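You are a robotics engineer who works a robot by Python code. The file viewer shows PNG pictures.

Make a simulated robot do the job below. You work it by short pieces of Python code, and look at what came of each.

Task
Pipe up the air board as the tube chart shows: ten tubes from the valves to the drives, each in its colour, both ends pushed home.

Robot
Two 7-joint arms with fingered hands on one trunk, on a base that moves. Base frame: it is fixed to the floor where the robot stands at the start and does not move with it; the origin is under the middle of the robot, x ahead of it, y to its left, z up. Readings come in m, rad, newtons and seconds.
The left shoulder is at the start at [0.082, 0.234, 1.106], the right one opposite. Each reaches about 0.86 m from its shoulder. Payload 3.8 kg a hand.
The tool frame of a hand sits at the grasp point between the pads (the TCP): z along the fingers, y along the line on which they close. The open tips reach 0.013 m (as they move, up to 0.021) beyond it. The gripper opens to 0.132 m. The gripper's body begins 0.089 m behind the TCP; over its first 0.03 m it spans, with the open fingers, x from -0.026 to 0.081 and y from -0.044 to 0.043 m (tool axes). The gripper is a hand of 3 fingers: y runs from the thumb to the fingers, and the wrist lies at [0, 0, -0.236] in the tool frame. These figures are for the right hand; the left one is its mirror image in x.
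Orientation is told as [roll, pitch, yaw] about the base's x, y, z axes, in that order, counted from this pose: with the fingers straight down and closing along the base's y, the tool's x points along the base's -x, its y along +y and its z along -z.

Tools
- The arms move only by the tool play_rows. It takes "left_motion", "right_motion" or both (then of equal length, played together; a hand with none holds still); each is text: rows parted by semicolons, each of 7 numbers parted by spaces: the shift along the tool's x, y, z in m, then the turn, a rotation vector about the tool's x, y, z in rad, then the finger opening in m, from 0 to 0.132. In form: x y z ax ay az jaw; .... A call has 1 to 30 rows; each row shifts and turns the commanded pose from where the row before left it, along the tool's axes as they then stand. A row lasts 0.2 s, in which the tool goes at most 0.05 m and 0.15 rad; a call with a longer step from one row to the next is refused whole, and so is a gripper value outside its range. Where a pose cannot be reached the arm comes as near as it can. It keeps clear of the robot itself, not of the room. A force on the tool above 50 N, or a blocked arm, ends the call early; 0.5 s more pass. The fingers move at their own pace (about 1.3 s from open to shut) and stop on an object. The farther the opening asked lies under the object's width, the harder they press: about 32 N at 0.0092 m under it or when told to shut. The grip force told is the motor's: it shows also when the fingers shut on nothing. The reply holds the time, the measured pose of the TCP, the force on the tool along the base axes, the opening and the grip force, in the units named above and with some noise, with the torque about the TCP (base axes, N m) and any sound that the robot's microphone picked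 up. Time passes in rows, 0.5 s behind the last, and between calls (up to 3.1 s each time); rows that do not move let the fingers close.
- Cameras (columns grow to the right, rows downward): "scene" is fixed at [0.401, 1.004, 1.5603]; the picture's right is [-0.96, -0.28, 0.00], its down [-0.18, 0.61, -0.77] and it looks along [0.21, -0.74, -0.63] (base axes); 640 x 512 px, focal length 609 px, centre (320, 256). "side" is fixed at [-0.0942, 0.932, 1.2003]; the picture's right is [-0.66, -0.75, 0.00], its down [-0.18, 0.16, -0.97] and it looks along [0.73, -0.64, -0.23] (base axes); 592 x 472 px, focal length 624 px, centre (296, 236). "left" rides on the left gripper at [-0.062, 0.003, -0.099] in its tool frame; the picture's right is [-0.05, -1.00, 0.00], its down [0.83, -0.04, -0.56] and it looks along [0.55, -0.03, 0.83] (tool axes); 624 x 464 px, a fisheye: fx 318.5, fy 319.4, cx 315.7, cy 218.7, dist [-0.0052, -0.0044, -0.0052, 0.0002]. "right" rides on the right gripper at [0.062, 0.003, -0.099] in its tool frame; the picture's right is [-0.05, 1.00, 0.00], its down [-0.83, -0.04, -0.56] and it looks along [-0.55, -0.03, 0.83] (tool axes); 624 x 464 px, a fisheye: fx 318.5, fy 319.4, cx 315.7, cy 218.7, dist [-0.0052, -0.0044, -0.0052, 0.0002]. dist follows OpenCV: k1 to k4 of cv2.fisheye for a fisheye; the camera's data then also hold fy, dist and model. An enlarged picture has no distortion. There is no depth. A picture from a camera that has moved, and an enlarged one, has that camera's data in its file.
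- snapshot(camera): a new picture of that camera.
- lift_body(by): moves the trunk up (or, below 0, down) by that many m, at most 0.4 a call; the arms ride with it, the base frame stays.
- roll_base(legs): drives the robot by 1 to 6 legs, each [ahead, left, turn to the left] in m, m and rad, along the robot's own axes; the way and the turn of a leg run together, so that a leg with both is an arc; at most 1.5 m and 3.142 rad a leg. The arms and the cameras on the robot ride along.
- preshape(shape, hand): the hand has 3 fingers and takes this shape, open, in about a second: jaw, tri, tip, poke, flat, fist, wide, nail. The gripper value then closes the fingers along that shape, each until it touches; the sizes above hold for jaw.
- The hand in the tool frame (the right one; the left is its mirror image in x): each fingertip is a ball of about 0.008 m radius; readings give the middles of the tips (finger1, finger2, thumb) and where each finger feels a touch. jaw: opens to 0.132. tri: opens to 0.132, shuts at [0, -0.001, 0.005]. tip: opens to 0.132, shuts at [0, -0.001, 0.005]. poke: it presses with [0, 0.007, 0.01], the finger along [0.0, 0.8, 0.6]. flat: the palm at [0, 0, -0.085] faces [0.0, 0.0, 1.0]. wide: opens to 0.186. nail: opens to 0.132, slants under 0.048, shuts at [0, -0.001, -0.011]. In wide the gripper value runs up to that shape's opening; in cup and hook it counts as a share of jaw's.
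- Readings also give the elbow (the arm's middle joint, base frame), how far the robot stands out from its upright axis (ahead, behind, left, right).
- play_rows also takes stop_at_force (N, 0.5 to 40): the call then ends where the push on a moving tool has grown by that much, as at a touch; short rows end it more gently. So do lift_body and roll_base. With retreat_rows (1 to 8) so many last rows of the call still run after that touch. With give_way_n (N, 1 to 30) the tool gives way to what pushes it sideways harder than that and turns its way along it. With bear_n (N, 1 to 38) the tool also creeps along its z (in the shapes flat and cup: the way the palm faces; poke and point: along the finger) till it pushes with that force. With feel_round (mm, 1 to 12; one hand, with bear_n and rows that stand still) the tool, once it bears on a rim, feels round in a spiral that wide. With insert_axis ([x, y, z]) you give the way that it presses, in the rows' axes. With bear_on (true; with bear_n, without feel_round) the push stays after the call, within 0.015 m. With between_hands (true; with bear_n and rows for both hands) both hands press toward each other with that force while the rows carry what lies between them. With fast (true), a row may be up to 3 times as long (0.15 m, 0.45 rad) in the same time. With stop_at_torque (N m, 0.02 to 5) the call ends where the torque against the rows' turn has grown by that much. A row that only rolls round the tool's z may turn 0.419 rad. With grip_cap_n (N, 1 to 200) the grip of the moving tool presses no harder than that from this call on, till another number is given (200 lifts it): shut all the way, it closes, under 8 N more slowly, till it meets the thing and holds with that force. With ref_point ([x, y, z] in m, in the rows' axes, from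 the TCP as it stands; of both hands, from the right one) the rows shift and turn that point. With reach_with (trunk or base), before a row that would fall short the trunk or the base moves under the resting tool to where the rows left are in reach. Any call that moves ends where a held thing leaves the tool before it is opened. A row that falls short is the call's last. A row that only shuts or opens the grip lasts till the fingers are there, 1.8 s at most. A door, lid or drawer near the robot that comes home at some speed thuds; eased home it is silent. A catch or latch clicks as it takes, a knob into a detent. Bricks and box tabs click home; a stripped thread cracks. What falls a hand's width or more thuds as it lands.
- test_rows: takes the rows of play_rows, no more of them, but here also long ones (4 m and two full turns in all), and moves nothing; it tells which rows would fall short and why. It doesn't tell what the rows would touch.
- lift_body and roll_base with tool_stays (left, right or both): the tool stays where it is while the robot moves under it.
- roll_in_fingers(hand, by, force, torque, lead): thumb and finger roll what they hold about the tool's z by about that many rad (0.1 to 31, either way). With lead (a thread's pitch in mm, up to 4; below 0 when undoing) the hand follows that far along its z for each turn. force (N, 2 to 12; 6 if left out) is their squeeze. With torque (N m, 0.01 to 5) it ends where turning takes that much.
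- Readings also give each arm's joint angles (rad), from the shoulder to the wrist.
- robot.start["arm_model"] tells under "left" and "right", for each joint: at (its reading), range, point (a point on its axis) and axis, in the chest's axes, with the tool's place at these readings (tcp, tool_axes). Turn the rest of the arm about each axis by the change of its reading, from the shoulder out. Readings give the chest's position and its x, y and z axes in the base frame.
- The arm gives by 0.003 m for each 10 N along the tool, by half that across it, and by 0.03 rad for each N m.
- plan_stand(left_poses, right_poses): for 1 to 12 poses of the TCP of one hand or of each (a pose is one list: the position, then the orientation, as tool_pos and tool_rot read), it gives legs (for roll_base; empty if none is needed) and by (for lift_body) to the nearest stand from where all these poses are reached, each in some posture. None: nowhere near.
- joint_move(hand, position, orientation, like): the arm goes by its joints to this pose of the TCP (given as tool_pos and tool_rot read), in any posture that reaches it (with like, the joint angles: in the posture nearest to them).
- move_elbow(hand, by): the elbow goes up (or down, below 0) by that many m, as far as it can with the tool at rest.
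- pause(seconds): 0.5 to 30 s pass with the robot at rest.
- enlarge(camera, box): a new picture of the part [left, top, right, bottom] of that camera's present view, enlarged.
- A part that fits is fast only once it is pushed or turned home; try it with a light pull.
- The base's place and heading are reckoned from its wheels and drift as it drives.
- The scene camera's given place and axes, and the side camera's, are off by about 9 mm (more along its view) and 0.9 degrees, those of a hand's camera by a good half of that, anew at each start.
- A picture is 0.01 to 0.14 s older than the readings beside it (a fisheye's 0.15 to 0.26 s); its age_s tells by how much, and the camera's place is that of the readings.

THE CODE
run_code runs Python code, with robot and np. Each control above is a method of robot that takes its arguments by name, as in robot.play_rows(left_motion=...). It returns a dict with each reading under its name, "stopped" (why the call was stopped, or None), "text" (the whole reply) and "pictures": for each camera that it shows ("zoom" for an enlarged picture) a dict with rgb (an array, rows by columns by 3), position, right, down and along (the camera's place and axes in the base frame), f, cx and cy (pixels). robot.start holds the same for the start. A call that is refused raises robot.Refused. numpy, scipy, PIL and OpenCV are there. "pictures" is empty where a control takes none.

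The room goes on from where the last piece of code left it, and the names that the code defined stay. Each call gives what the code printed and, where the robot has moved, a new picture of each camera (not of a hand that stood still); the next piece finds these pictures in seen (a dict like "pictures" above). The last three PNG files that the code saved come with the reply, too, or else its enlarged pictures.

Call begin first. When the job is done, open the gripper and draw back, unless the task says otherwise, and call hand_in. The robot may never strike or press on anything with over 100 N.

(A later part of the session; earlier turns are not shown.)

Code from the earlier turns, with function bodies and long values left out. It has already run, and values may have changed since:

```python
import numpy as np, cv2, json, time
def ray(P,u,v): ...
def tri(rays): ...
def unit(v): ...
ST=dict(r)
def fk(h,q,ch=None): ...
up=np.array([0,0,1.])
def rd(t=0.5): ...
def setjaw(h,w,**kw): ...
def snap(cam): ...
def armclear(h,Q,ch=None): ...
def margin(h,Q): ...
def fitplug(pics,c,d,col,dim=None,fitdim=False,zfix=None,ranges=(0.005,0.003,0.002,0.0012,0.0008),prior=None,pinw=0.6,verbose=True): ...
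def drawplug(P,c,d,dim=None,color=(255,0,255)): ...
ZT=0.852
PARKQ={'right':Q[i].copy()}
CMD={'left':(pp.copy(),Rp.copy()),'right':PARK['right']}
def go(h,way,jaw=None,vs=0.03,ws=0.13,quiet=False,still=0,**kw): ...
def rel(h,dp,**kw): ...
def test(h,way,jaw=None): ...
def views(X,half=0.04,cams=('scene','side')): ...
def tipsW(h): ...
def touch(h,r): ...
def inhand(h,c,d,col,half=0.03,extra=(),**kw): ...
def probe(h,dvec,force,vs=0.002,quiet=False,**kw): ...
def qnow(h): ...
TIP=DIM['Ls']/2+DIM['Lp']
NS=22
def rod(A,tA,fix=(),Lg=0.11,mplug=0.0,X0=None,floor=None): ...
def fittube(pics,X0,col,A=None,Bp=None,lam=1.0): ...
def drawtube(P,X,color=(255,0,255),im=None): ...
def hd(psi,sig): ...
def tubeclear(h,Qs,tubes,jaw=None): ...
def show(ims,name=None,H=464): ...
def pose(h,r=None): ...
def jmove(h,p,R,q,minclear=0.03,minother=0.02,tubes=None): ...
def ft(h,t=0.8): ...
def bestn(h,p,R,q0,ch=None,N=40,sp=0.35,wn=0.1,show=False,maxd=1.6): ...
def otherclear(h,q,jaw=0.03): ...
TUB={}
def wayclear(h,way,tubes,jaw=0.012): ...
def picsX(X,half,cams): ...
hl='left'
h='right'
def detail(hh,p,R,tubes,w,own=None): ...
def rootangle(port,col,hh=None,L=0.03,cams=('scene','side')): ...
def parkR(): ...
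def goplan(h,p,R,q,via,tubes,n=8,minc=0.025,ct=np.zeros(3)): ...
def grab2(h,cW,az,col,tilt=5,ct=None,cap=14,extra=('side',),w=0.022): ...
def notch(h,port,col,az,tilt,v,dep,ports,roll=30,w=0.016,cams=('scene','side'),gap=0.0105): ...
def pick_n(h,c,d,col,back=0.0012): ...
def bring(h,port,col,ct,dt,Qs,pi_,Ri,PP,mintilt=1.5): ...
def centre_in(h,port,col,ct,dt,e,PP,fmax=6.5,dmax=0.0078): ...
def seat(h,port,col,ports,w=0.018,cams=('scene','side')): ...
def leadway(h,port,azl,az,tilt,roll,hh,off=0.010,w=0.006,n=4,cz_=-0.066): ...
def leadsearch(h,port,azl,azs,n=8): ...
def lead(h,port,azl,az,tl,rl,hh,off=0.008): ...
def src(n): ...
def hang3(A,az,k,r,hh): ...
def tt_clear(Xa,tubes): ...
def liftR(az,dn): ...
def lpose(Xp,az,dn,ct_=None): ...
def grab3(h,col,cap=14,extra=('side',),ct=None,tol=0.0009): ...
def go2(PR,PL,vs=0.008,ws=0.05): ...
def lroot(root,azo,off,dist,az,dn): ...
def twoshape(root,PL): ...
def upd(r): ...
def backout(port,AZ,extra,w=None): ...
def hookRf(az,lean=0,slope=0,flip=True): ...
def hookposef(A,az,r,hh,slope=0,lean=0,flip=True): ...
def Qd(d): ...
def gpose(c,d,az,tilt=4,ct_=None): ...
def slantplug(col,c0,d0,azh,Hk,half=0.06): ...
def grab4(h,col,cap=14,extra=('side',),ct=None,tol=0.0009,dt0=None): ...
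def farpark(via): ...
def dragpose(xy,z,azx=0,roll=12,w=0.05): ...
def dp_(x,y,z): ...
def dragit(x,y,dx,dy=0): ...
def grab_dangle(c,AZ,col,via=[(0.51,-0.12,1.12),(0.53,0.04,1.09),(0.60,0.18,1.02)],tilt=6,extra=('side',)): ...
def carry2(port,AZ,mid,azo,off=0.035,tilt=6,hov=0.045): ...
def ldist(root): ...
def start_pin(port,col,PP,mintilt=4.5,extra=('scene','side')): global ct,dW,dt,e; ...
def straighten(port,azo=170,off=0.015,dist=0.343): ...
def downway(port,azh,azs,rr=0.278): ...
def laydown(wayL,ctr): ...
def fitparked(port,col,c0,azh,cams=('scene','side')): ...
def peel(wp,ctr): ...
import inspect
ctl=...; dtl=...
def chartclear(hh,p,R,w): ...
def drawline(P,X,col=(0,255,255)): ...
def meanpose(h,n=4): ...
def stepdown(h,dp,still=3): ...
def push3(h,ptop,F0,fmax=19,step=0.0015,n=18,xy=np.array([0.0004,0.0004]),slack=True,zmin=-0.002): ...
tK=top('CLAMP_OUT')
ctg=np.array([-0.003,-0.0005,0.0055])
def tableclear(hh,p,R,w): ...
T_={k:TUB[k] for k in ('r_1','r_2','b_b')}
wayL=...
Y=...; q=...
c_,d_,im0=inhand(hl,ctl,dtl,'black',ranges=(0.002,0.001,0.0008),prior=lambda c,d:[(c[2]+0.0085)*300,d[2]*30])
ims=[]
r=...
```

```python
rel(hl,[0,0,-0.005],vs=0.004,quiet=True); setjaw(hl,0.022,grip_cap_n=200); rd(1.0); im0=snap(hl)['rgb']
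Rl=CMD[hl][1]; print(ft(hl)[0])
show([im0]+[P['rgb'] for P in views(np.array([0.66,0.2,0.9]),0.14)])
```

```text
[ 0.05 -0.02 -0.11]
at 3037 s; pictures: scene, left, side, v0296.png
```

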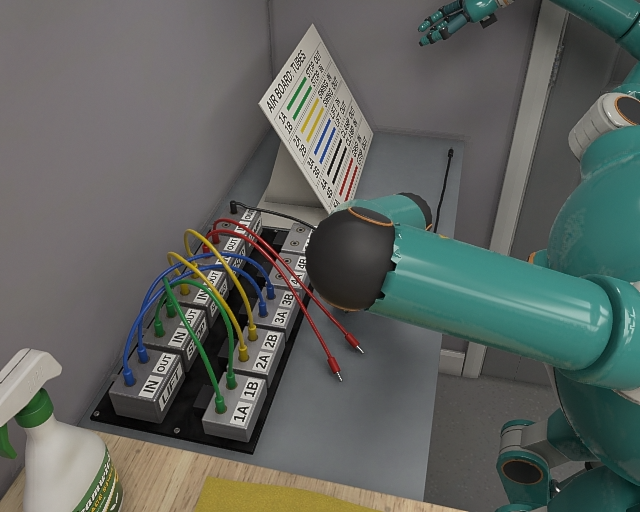

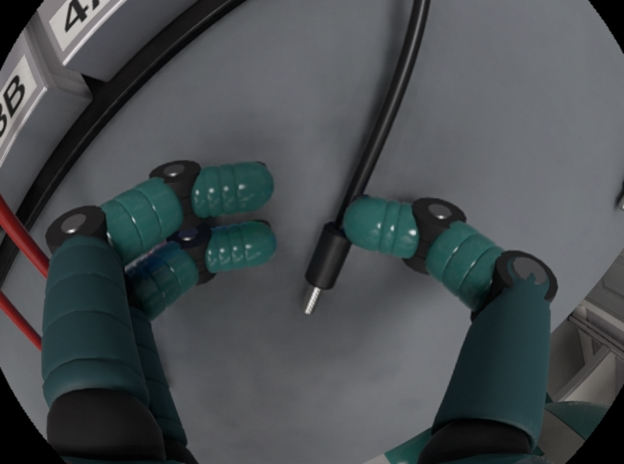

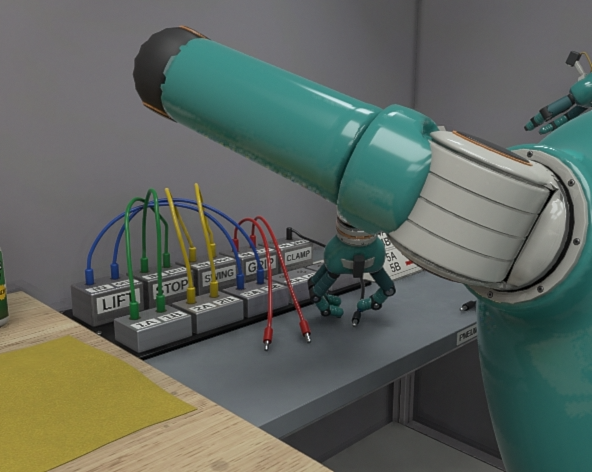

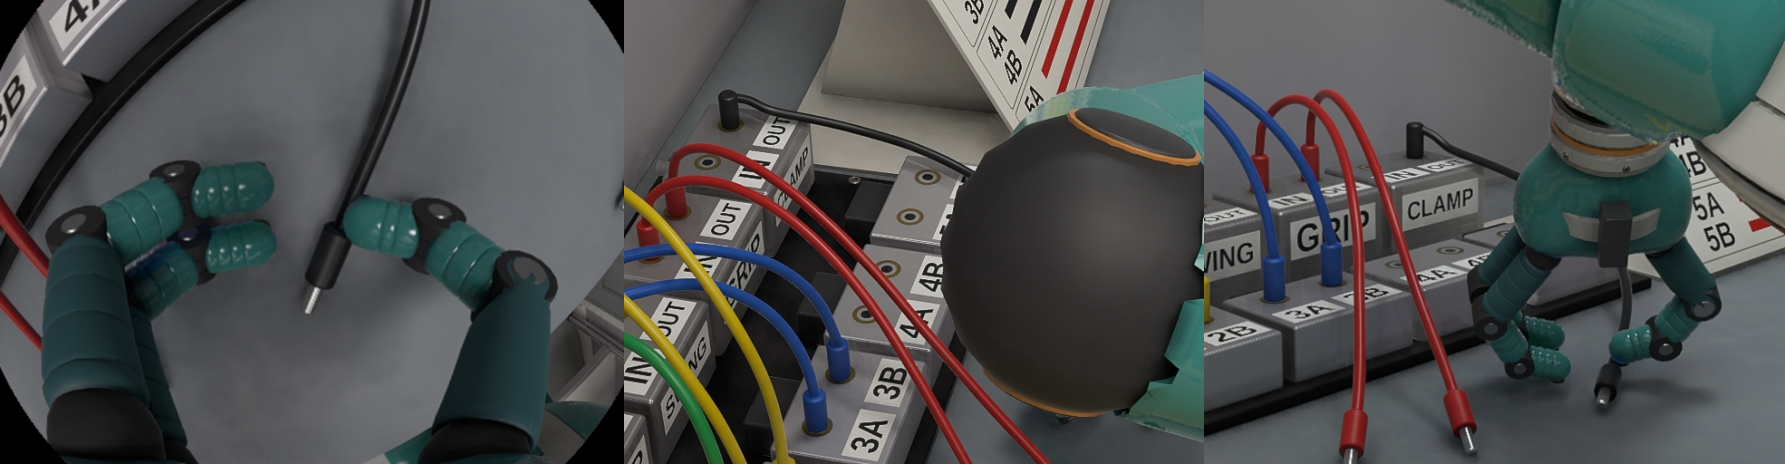

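```python
Rl=CMD[hl][1]; print(np.round(Rl,2))
rel(hl,-Rl[:,1]*0.008,vs=0.003,quiet=True); rd(0.5); im0=snap(hl)['rgb']
rel(hl,-Rl[:,2]*0.03+[0,0,0.005],vs=0.006,quiet=True); rd(0.5); im1=snap(hl)['rgb']
rel(hl,[0.0,0,0.05],vs=0.012,quiet=True); rd(0.5)
show([im0,im1,snap(hl)['rgb']]+[P['rgb'] for P in views(np.array([0.62,0.2,0.9]),0.14,('side',))])
```

```text
[[-0.73  0.62  0.31]
 [ 0.57  0.79 -0.24]
 [-0.39  0.   -0.92]]
at 3042 s; pictures: scene, left, side, v0297.png
```

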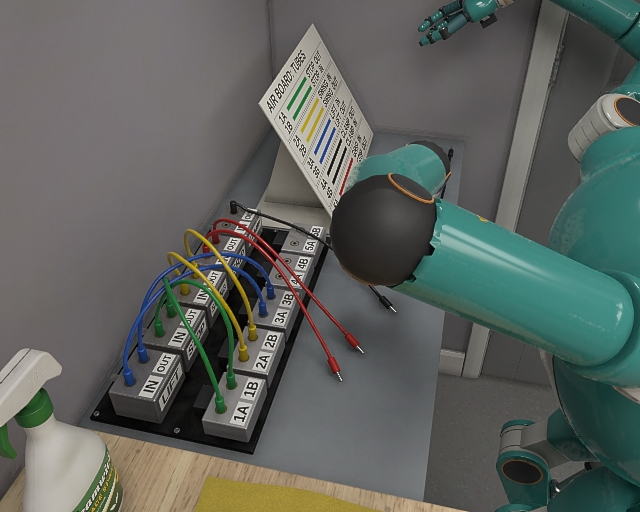

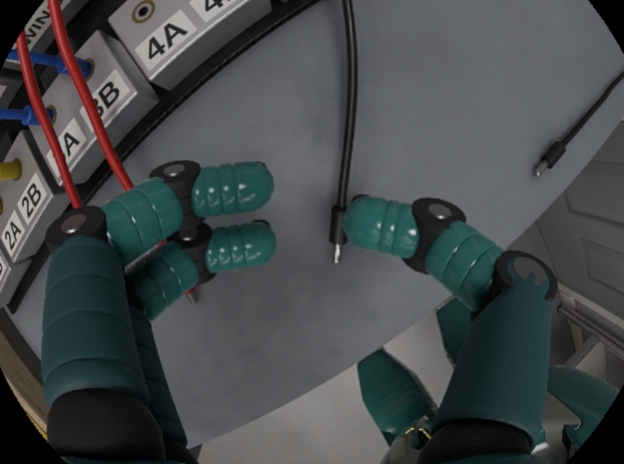

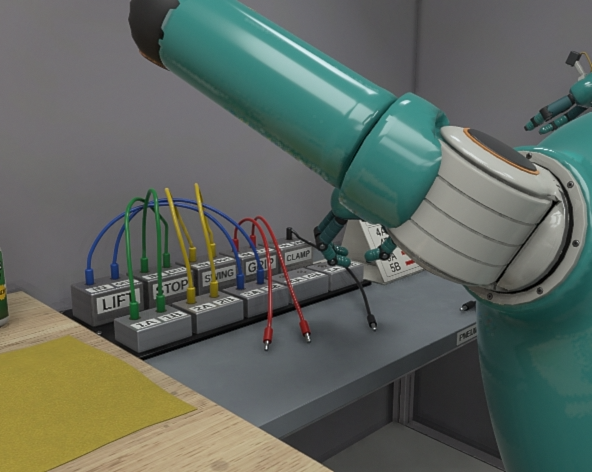

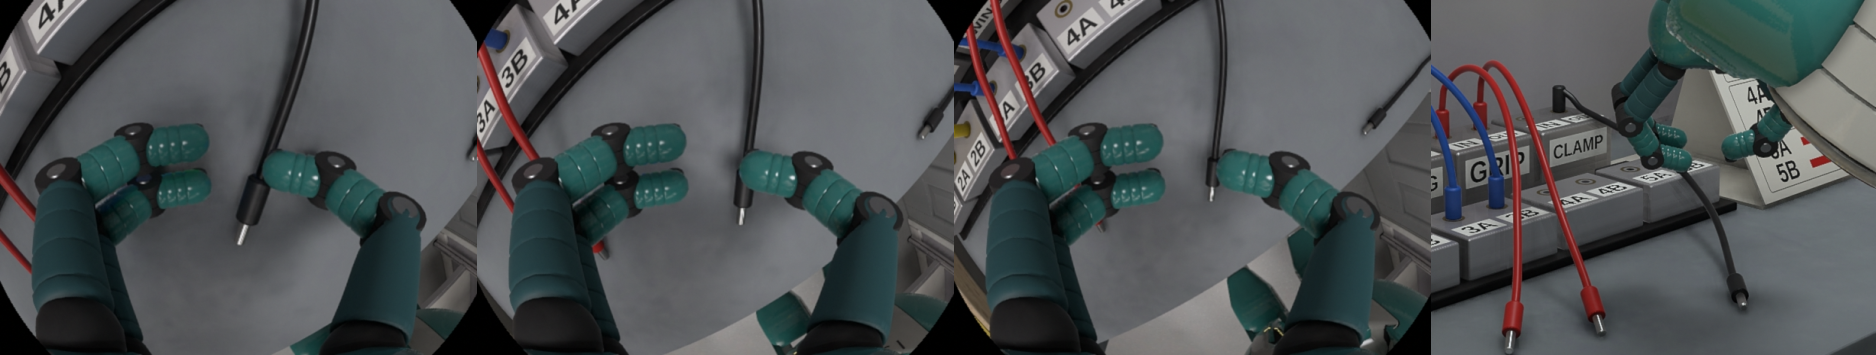

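```python
pics=picsX(np.array([0.49,0.245,0.862]),0.03,('scene','side','left'))
ck,dk,_,inl=fitplug(pics[:2],np.array([0.49,0.245,0.862]),hd(147,18),'black',ranges=(0.012,0.008,0.004,0.002,0.001)); show([drawplug(P,ck,dk) for P in pics])
azh=np.degrees(np.arctan2(dk[1],dk[0])); print(azh,np.degrees(np.arcsin(-dk[2])),ck+TIP*dk)
for daz in (-10,-5,0,5):
    az=azh-180+daz; P=gpose(ck,dk,az,ct_=ctg); q=bestn(h,*P,np.array([2.4,0.7,-1.7,2.0,1.3,-1.2,-2.3]),wn=0.02,sp=0.6,maxd=2.2,N=80)
    print('   ',round(az),np.round(P[1][:,2],2),tableclear(h,*P,0.02),'|',detail(h,*P,{'r_2':TUB['r_2']},0.022),None if q is None else (np.round(q,2),round(float(margin(h,q)),2),np.round(armclear(h,q)[0],3)))
```

```text
plug black [0.4908 0.2475 0.8587] [-0.7541  0.6567 -0.0093] inl 39 / 68 
138.9502011536731 0.531086471888125 [0.4711 0.2646 0.8584]
    -51 [-0.16 -0.09 -0.98] Ttip -4.1 F1tip 1.6 | r_2 Tkn 50 | table Ttip -4 (array([ 2.16,  0.74, -1.6 ,  1.85,  1.9 , -1.4 , -2.49]), 0.51, np.float64(0.166))
    -46 [-0.1  -0.03 -0.99] Ttip -2.6 F1tip -0.1 | r_2 Tkn 54 | table Ttip -3 (array([ 2.25,  0.79, -1.7 ,  1.94,  1.9 , -1.24, -2.48]), 0.52, np.float64(0.179))
    -41 [-0.05  0.04 -1.  ] F1tip -1.7 Ttip -1.0 | r_2 Tkn 59 | table F1tip -2 (array([ 2.25,  0.84, -1.7 ,  2.02,  1.82, -1.17, -2.44]), 0.49, np.float64(0.18))
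    -36 [ 0.01  0.11 -0.99] F1tip -3.4 F2tip -2.0 | r_2 Tkn 64 | table F1tip -3 (array([ 2.24,  0.9 , -1.7 ,  2.1 ,  1.73, -1.1 , -2.38]), 0.41, np.float64(0.174))
at 3042 s; pictures: v0298.png
```

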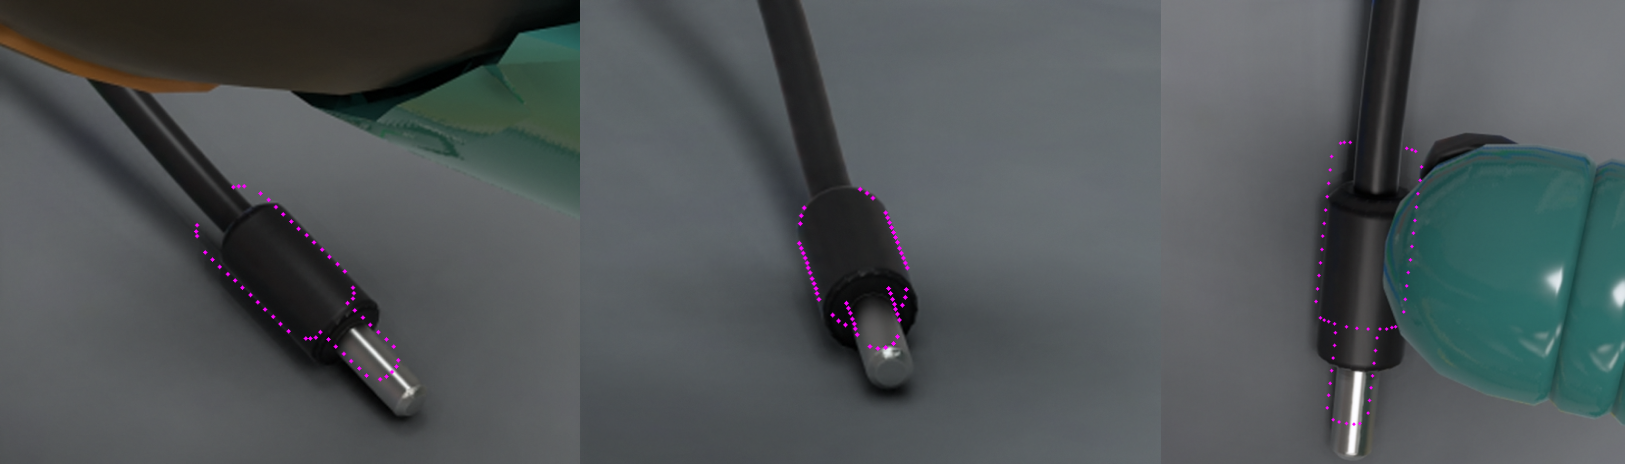

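```python
def pick(P,u,v,H=464): s=P['rgb'].shape[0]/H; return ray(P,u*s,v*s)
c0,e0=tri([pick(pics[0],300,282),pick(pics[1],278,265)]); t0,e1=tri([pick(pics[0],408,403),pick(pics[1],310,370)]); print(c0,e0,t0,e1,unit(t0-c0))
ck,dk,_,inl=fitplug(pics[:2],c0,unit(t0-c0),'black',ranges=(0.002,0.001,0.0008)); show([drawplug(P,ck,dk) for P in pics])
azh=np.degrees(np.arctan2(dk[1],dk[0])); print(azh,np.degrees(np.arcsin(-dk[2])),ck+TIP*dk)
for daz in (-10,-5,0,5):
    az=azh-180+daz; P=gpose(ck,dk,az,ct_=ctg); q=bestn(h,*P,np.array([2.4,0.7,-1.7,2.0,1.3,-1.2,-2.3]),wn=0.02,sp=0.6,maxd=2.2,N=80)
    print('   ',round(az),np.round(P[1][:,2],2),tableclear(h,*P,0.02),'|',detail(h,*P,{'r_2':TUB['r_2']},0.022),None if q is None else (np.round(q,2),round(float(margin(h,q)),2),np.round(armclear(h,q)[0],3)))
```

```text
[0.4862 0.2518 0.8598] [3.901398611591667e-05, 3.9013986115897334e-05] [0.4671 0.2674 0.855 ] [0.00014862766506175567, 0.00014862766506164863] [-0.7608  0.6206 -0.1898]
plug black [0.4864 0.2518 0.8593] [-0.7722  0.6156 -0.1577] inl 79 / 84 
141.43812467965938 9.073784108004306 [0.4662 0.2679 0.8551]
    -49 [-0.04 -0.19 -0.98] Ttip -3.1 F2tip 2.2 | r_2 Tkn 47 | table Ttip -3 (array([ 2.29,  0.66, -1.7 ,  1.89,  1.86, -1.38, -2.4 ]), 0.6, np.float64(0.16))
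    -44 [ 0.01 -0.12 -0.99] Ttip -1.5 F2tip 0.6 | r_2 Tkn 52 | table Ttip -2 (array([ 2.35,  0.7 , -1.77,  1.98,  1.83, -1.25, -2.37]), 0.53, np.float64(0.156))
    -39 [ 0.07 -0.06 -1.  ] F2tip -1.0 Ttip 0.0 | r_2 Tkn 57 | table F2tip -1 (array([ 2.34,  0.75, -1.75,  2.06,  1.73, -1.2 , -2.32]), 0.45, np.float64(0.149))
    -34 [ 0.12  0.01 -0.99] F2tip -2.7 F1tip -0.5 | r_2 Tkn 62 | table F2tip -3 (array([ 2.28,  0.81, -1.7 ,  2.14,  1.61, -1.19, -2.26]), 0.37, np.float64(0.142))
at 3042 s; pictures: v0299.png
```

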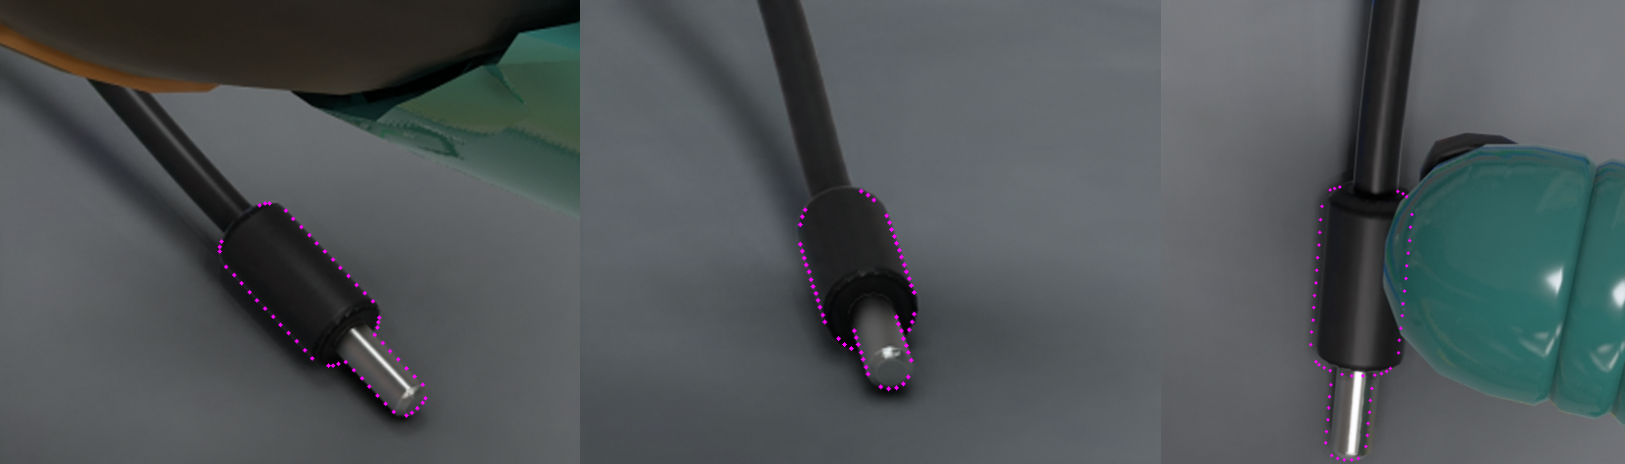

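```python
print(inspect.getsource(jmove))
Bp=ck-0.012*dk; s=np.linspace(0,1,NS+1)[:,None]; X0=tK+(Bp-tK)*s+np.array([-0.008,-0.025,0.006])*np.sin(np.pi*s)
t,R_,_,_=fk(hl,PARKQ[hl]); print(np.round(t,3),np.round(R_,2))
rel(hl,[-0.02,0.02,0.08],vs=0.02,quiet=True)
r=jmove(hl,t,R_,PARKQ[hl],tubes=list(TUB.values())+[X0]); rd()
pics=views((tK+Bp)/2,0.15); Xk=fittube(pics,X0,'black',A=tK,Bp=Bp); print(np.round(Xk[::2],3)); show([drawtube(P,Xk) for P in pics])
```

```text
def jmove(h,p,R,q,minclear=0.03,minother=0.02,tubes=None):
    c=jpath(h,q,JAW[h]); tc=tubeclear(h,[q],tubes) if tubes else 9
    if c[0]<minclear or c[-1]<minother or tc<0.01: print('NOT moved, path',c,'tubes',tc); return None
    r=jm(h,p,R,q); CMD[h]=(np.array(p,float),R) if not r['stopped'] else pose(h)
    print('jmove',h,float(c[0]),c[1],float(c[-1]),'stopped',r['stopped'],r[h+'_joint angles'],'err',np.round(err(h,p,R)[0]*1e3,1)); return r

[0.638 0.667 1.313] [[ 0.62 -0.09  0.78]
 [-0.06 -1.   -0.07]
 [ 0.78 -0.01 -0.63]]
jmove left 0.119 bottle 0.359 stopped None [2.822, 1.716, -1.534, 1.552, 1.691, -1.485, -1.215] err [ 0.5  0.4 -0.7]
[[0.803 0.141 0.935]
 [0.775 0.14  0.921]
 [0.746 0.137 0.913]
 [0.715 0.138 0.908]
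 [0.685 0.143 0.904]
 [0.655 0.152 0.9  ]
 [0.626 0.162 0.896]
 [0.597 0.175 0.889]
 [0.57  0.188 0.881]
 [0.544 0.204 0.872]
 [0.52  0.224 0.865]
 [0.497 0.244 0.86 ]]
at 3049 s; pictures: scene, left, side, v0300.png
```

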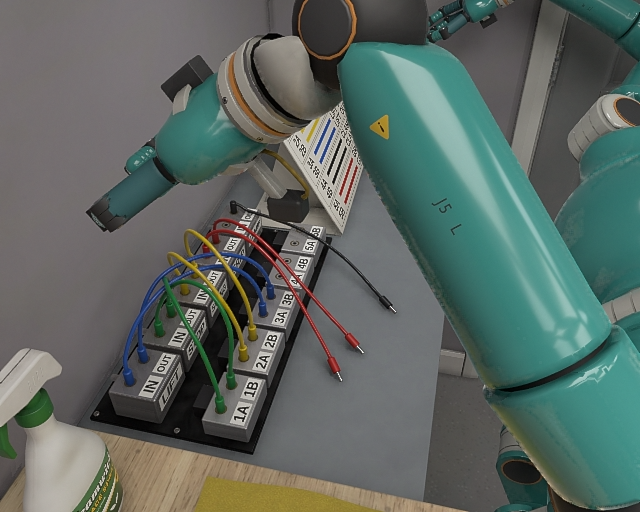

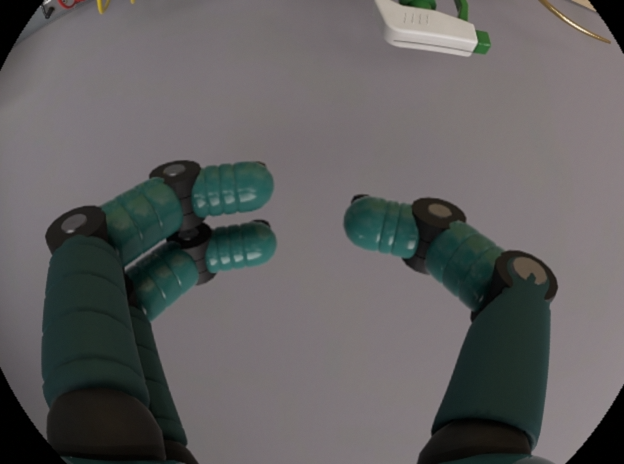

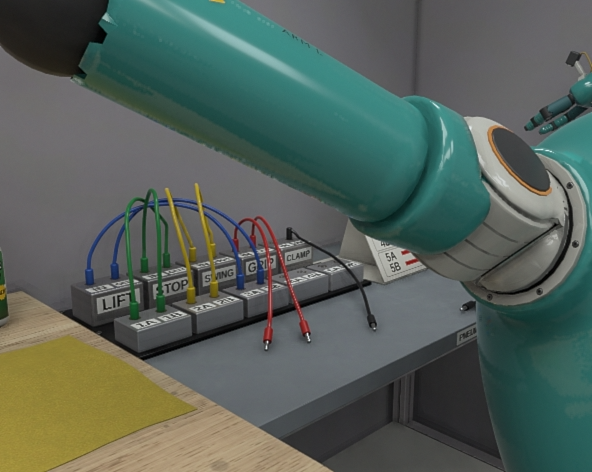

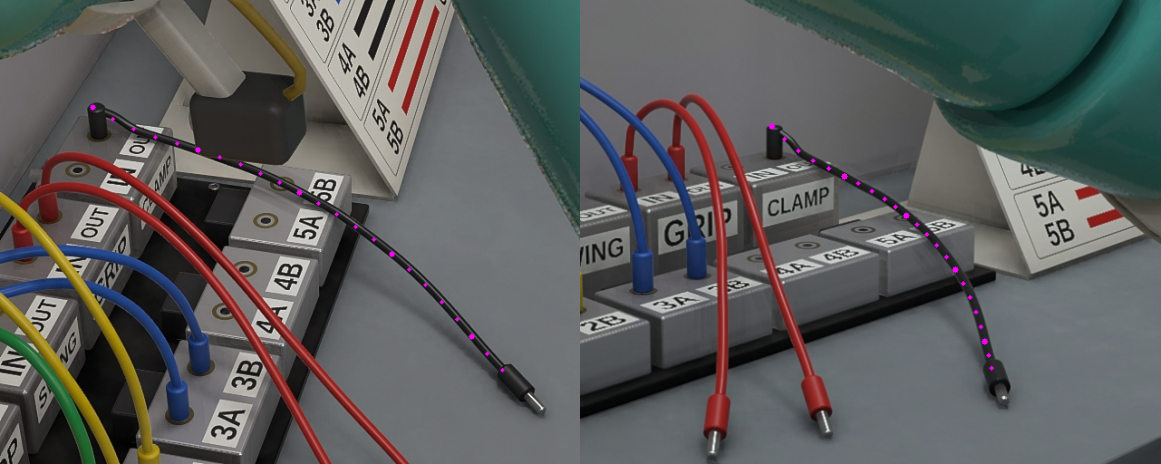

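```python
AZg=-41; P=gpose(ck,dk,AZg,ct_=ctg); pa=P[0]-0.045*P[1][:,2]; qa=bestn(h,pa,P[1],np.array([2.34,0.75,-1.75,2.06,1.73,-1.2,-2.32]),wn=0.05,show=True)
setjaw(h,0.022,grip_cap_n=200)
ok=goplan(h,pa,P[1],qa,[(0.50,-0.08,1.10),(0.49,0.15,1.02)],[Xk]+list(TUB.values()),n=8)
if ok:
    rd(1.0); p,R=pose(h); c1,d1,ims=inhand(h,R.T@(ck-p),R.T@dk,'black',extra=('side',),ranges=(0.003,0.002,0.001)); print(p+R@c1-ck,R@d1,dk); show(ims)
```

```text
[ 2.45  0.75 -1.74  2.01  1.91 -1.25 -2.4 ] marg 0.51 arm 0.140 all 0.044
clear 0.044 other 0.320 tubes 0.039
right at [0.4858 0.2546 0.9105] cmd-meas [ 0.5 -0.5 -0.7] 0.1deg F [0.0, -0.7, -0.1] w 0.0214 g 0.1 q [ 2.43  0.76 -1.7   2.01  1.89 -1.29 -2.39]
plug black [-0.0031 -0.0003  0.0513] [-0.9953 -0.0013  0.0971] inl 92 / 104 
[-0.0008  0.0005 -0.0001] [-0.7692  0.6119 -0.1842] [-0.7722  0.6156 -0.1577]
at 3062 s; pictures: scene, right, side, v0301.png
```

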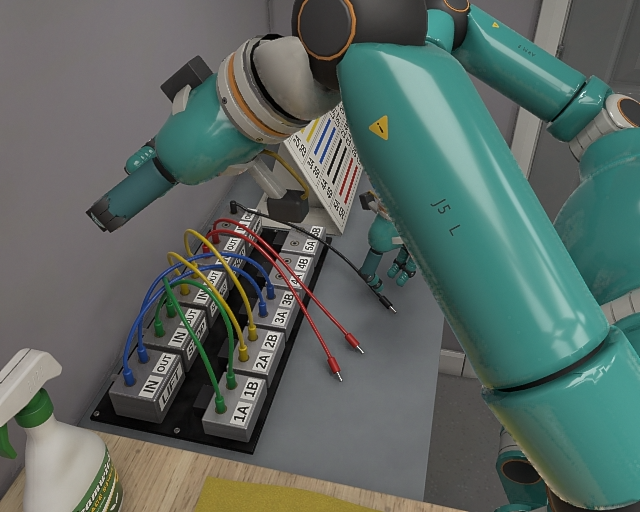

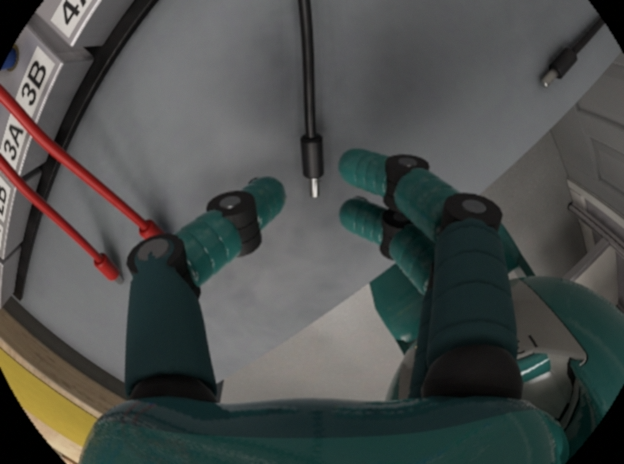

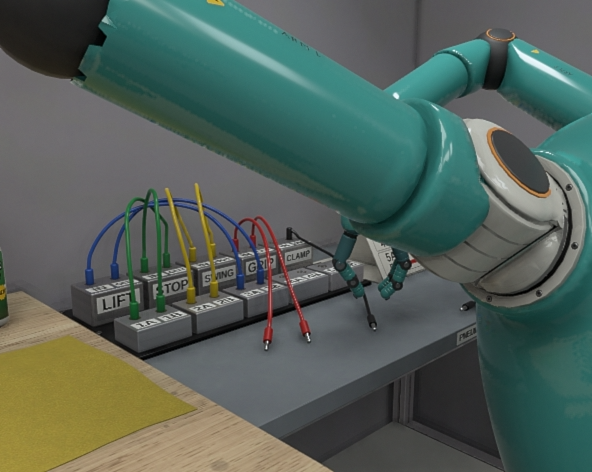

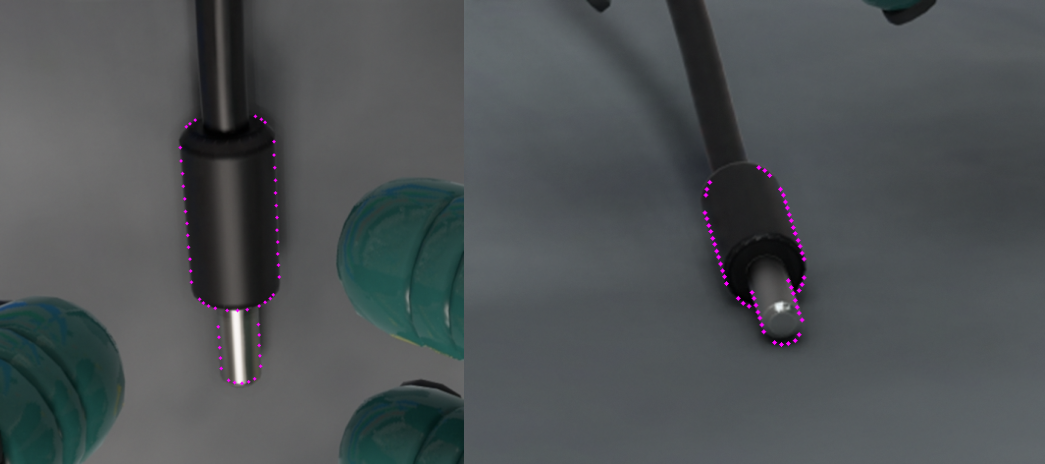

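```python
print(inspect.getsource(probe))
cW=CMD[h][0]+CMD[h][1]@c1; dW_=unit(CMD[h][1]@d1+dk); azh=np.degrees(np.arctan2(dW_[1],dW_[0])); AZg=azh-180-1.5
P=gpose(cW,dW_,AZg,tilt=8,ct_=np.array([-0.002,-0.0005,0.005])); print(np.round(P[1][:,2],3),tableclear(h,*P,0.02))
go(h,(P[0]+[0,0,0.009],P[1]),vs=0.01,quiet=True)
r,s=probe(h,[0,0,-0.013],2); print('tips z-zs',np.round((tipsW(h)[:,2]-ZT)*1e3,1),ft(h)[0])
c2,d2,ims=inhand(h,np.array([-0.002,-0.0005,0.005]),CMD[h][1].T@dW_,'black',extra=('side',),ranges=(0.003,0.002,0.001)); print(c2,d2); show(ims)
```

```text
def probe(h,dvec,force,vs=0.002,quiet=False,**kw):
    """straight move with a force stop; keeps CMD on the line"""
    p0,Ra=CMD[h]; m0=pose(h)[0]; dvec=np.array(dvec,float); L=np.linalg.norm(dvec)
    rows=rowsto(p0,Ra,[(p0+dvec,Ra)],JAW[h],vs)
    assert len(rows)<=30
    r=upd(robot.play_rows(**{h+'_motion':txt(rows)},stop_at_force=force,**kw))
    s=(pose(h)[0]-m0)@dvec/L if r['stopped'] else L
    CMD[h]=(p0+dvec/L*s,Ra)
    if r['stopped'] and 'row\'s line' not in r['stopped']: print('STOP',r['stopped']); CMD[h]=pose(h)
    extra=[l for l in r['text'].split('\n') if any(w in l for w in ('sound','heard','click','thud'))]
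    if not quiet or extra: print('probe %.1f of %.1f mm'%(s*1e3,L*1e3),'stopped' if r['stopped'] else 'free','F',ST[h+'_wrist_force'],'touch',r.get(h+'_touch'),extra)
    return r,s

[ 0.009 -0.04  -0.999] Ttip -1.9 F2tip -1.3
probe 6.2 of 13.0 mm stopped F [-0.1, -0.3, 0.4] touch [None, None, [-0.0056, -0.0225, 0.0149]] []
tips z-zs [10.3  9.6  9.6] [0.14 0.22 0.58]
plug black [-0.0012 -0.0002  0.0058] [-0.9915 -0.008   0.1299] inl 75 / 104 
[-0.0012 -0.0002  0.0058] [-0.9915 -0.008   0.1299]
at 3066 s; pictures: scene, right, side, v0302.png
```

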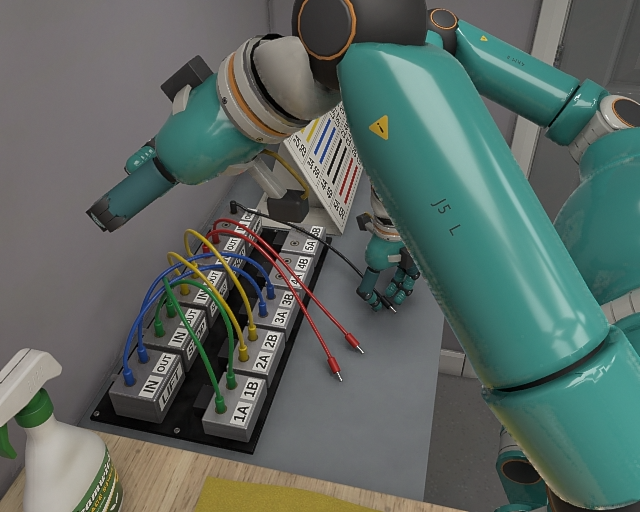

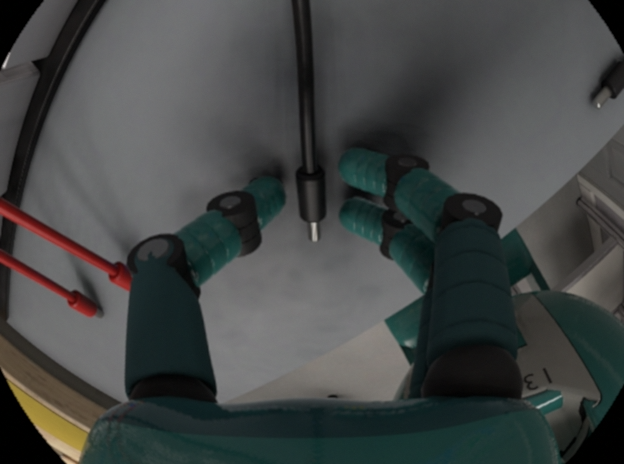

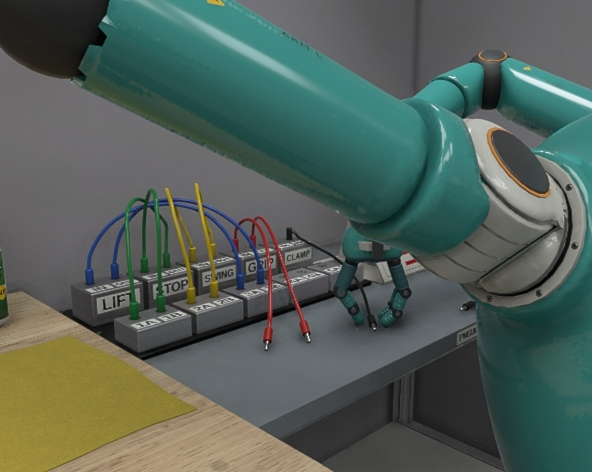

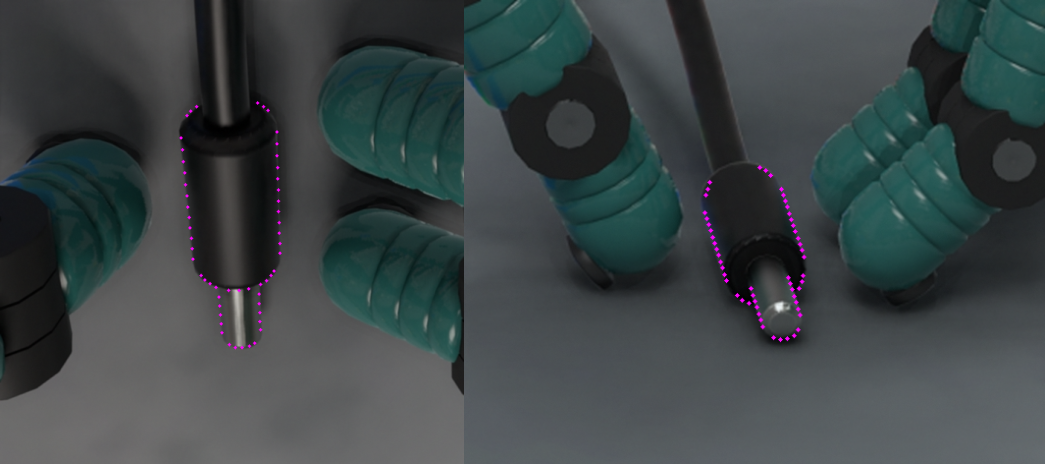

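```python
R=CMD[h][1]; rel(h,R[:,0]*0.0005+[0,0,-0.0005],vs=0.002,quiet=True)
setjaw(h,0.0,grip_cap_n=5); print(ST[h+'_grip_width'],ft(h)[0]); setjaw(h,0.0,grip_cap_n=14); r=rd(0.5); print('w',ST[h+'_grip_width'],ST[h+'_grasp_force'],touch(h,r),ft(h)[0])
rel(h,[0.002,-0.002,0.012],vs=0.003,quiet=True); r=rd(1.5); print('w',ST[h+'_grip_width'],touch(h,r),ST[h+'_fingertips'])
ct,dt,ims=inhand(h,np.array([-0.002,0,0.006]),d2,'black',extra=('side',),ranges=(0.003,0.002,0.001)); print(ct,dt); show(ims)
```

```text
0.0084 [0.55 0.28 1.68]
w 0.0077 13.9 [[0.0077, 0.0076, 0.0059], [-0.0105, 0.0067, 0.0065], [0.0002, -0.0049, 0.0043]] [-0.06 -0.54  0.67]
w 0.0077 [[0.0075, 0.0067, 0.0059], [-0.0112, 0.0053, 0.0065], [-0.0004, -0.0051, 0.0047]] [[0.0117, 0.011, 0.0052], [-0.0114, 0.0126, 0.0047], [0.0, -0.0114, 0.0035]]
plug black [-0.0033  0.0007  0.0062] [-0.9899 -0.0924  0.1071] inl 51 / 77 
[-0.0033  0.0007  0.0062] [-0.9899 -0.0924  0.1071]
at 3073 s; pictures: scene, right, side, v0303.png
```

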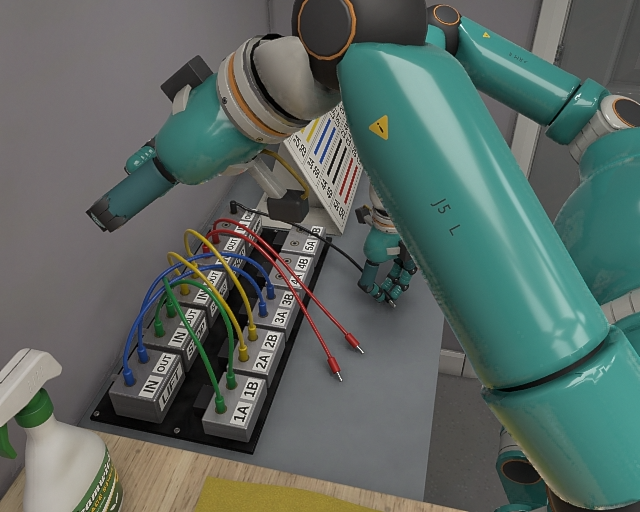

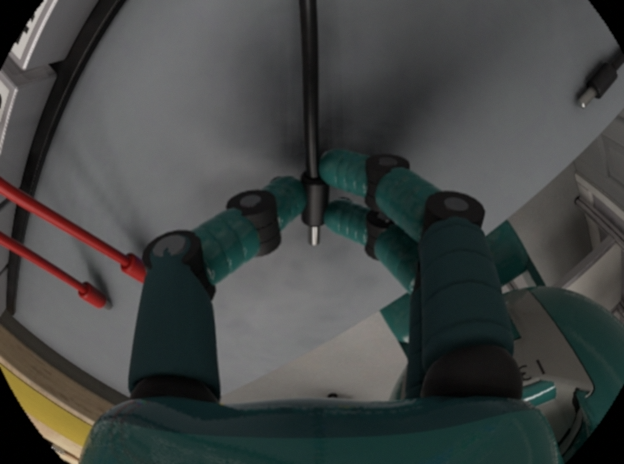

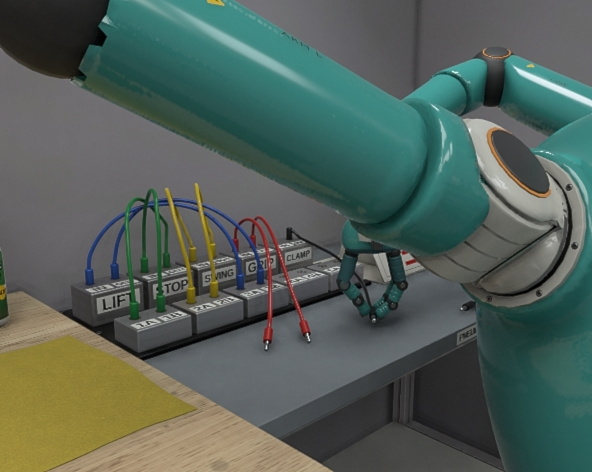

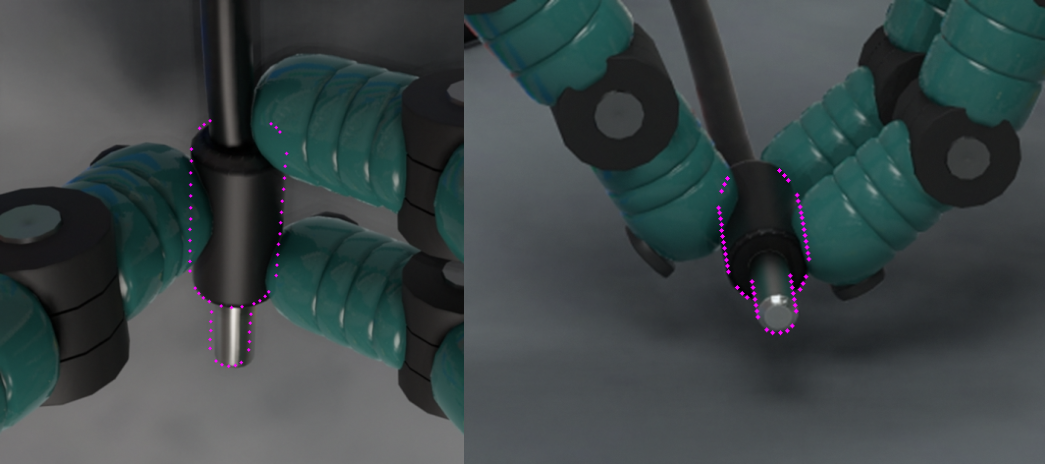

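```python
TT=list(TUB.values())
way=[gpose(np.array(c_),hd(*d_),az,tilt=6,ct_=ct) for c_,d_,az in (((0.515,0.245,0.94),(146,20),-35),((0.565,0.235,1.03),(150,32),-25),((0.635,0.215,1.11),(152,42),-15),((0.69,0.20,1.16),(152,42),-12))]
wayclear(h,way,TT,jaw=0.008); tt=test(h,way); print(tt[:400]); q=qnow(h)
for P in way:
    q=bestn(h,*P,q,show=True); print('   dist %.3f'%np.linalg.norm(P[0]+P[1]@(ct-0.012*dt)-tK),otherclear(h,q) if q is not None else None)
```

```text
room 0.013 tubes [0.262 0.149 0.136 0.241 0.206 0.175 0.096 0.064]
room 0.079 tubes [0.25  0.149 0.132 0.234 0.206 0.174 0.102 0.082]
room 0.130 tubes [0.247 0.157 0.139 0.234 0.214 0.178 0.122 0.115]
room 0.102 tubes [0.255 0.19  0.172 0.252 0.227 0.183 0.155 0.151]
right hand would fall short: row 4 (row 4: joint 7 at its end (1 is at the shoulder); short by 0.034 m and 0.017 rad; another posture of the arm reaches the last pose; with reach_with the robot looks for a place from which the rows are in reach)
[ 2.45  0.77 -1.64  1.99  1.8  -1.43 -2.44] marg 0.52 arm 0.133 all 0.079
   dist 0.295 0.31242398426300777
[ 2.56  0.85 -1.57  1.95  1.7  -1.54 -2.61] marg 0.39 arm 0.132 all 0.141
   dist 0.265 0.32296131902250264
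[ 2.63  0.96 -1.57  1.86  1.55 -1.49 -2.87] marg 0.13 arm 0.168 all 0.128
   dist 0.252 0.34316493063555087
none
   dist 0.260 None
at 3073 s; pictures: scene, side
```

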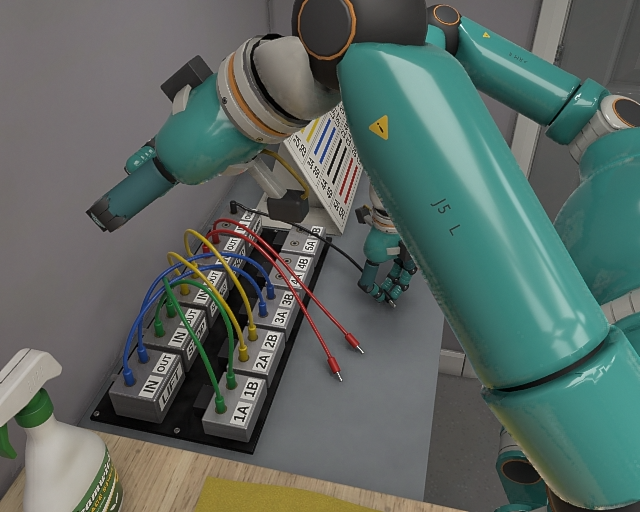

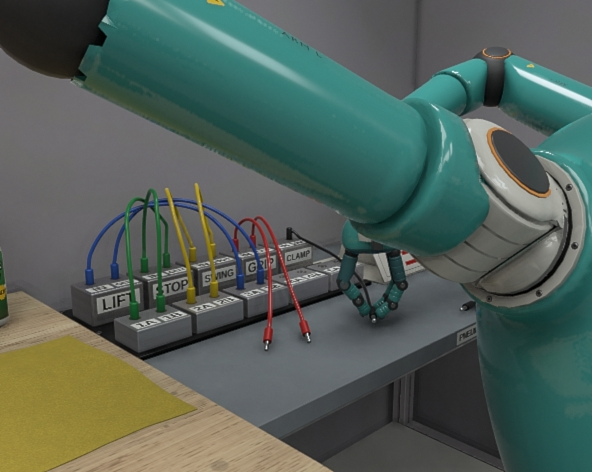

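```python
way=[gpose(np.array(c_),hd(*d_),az,tilt=6,ct_=ct) for c_,d_,az in (((0.505,0.25,0.94),(146,18),-35),((0.545,0.245,1.03),(148,28),-25),((0.60,0.235,1.11),(148,34),-14))]
tt=test(h,way); print(tt[:200]); ims=[]
if 'every row' in tt:
    for P in way:
        r=go(h,P,vs=0.008,ws=0.05,quiet=True); F,T=ft(h); print(F,ST[h+'_grip_width'],'dist %.3f'%np.linalg.norm(P[0]+P[1]@(ct-0.012*dt)-tK)); ims.append(views(np.array([0.70,0.19,1.0]),0.15,('side',))[0]['rgb'])
        if r['stopped'] or np.linalg.norm(F)>1.5 or ST[h+'_grip_width']<0.005: break
    show(ims+[snap(h)['rgb']])
```

```text
every row is in reach
[-0.13  0.03 -0.41] 0.0071 dist 0.306
[ 0.12 -0.1   0.03] 0.0071 dist 0.285
[ 0.24 -0.02 -0.18] 0.0071 dist 0.279
at 3083 s; pictures: scene, right, side, v0304.png
```

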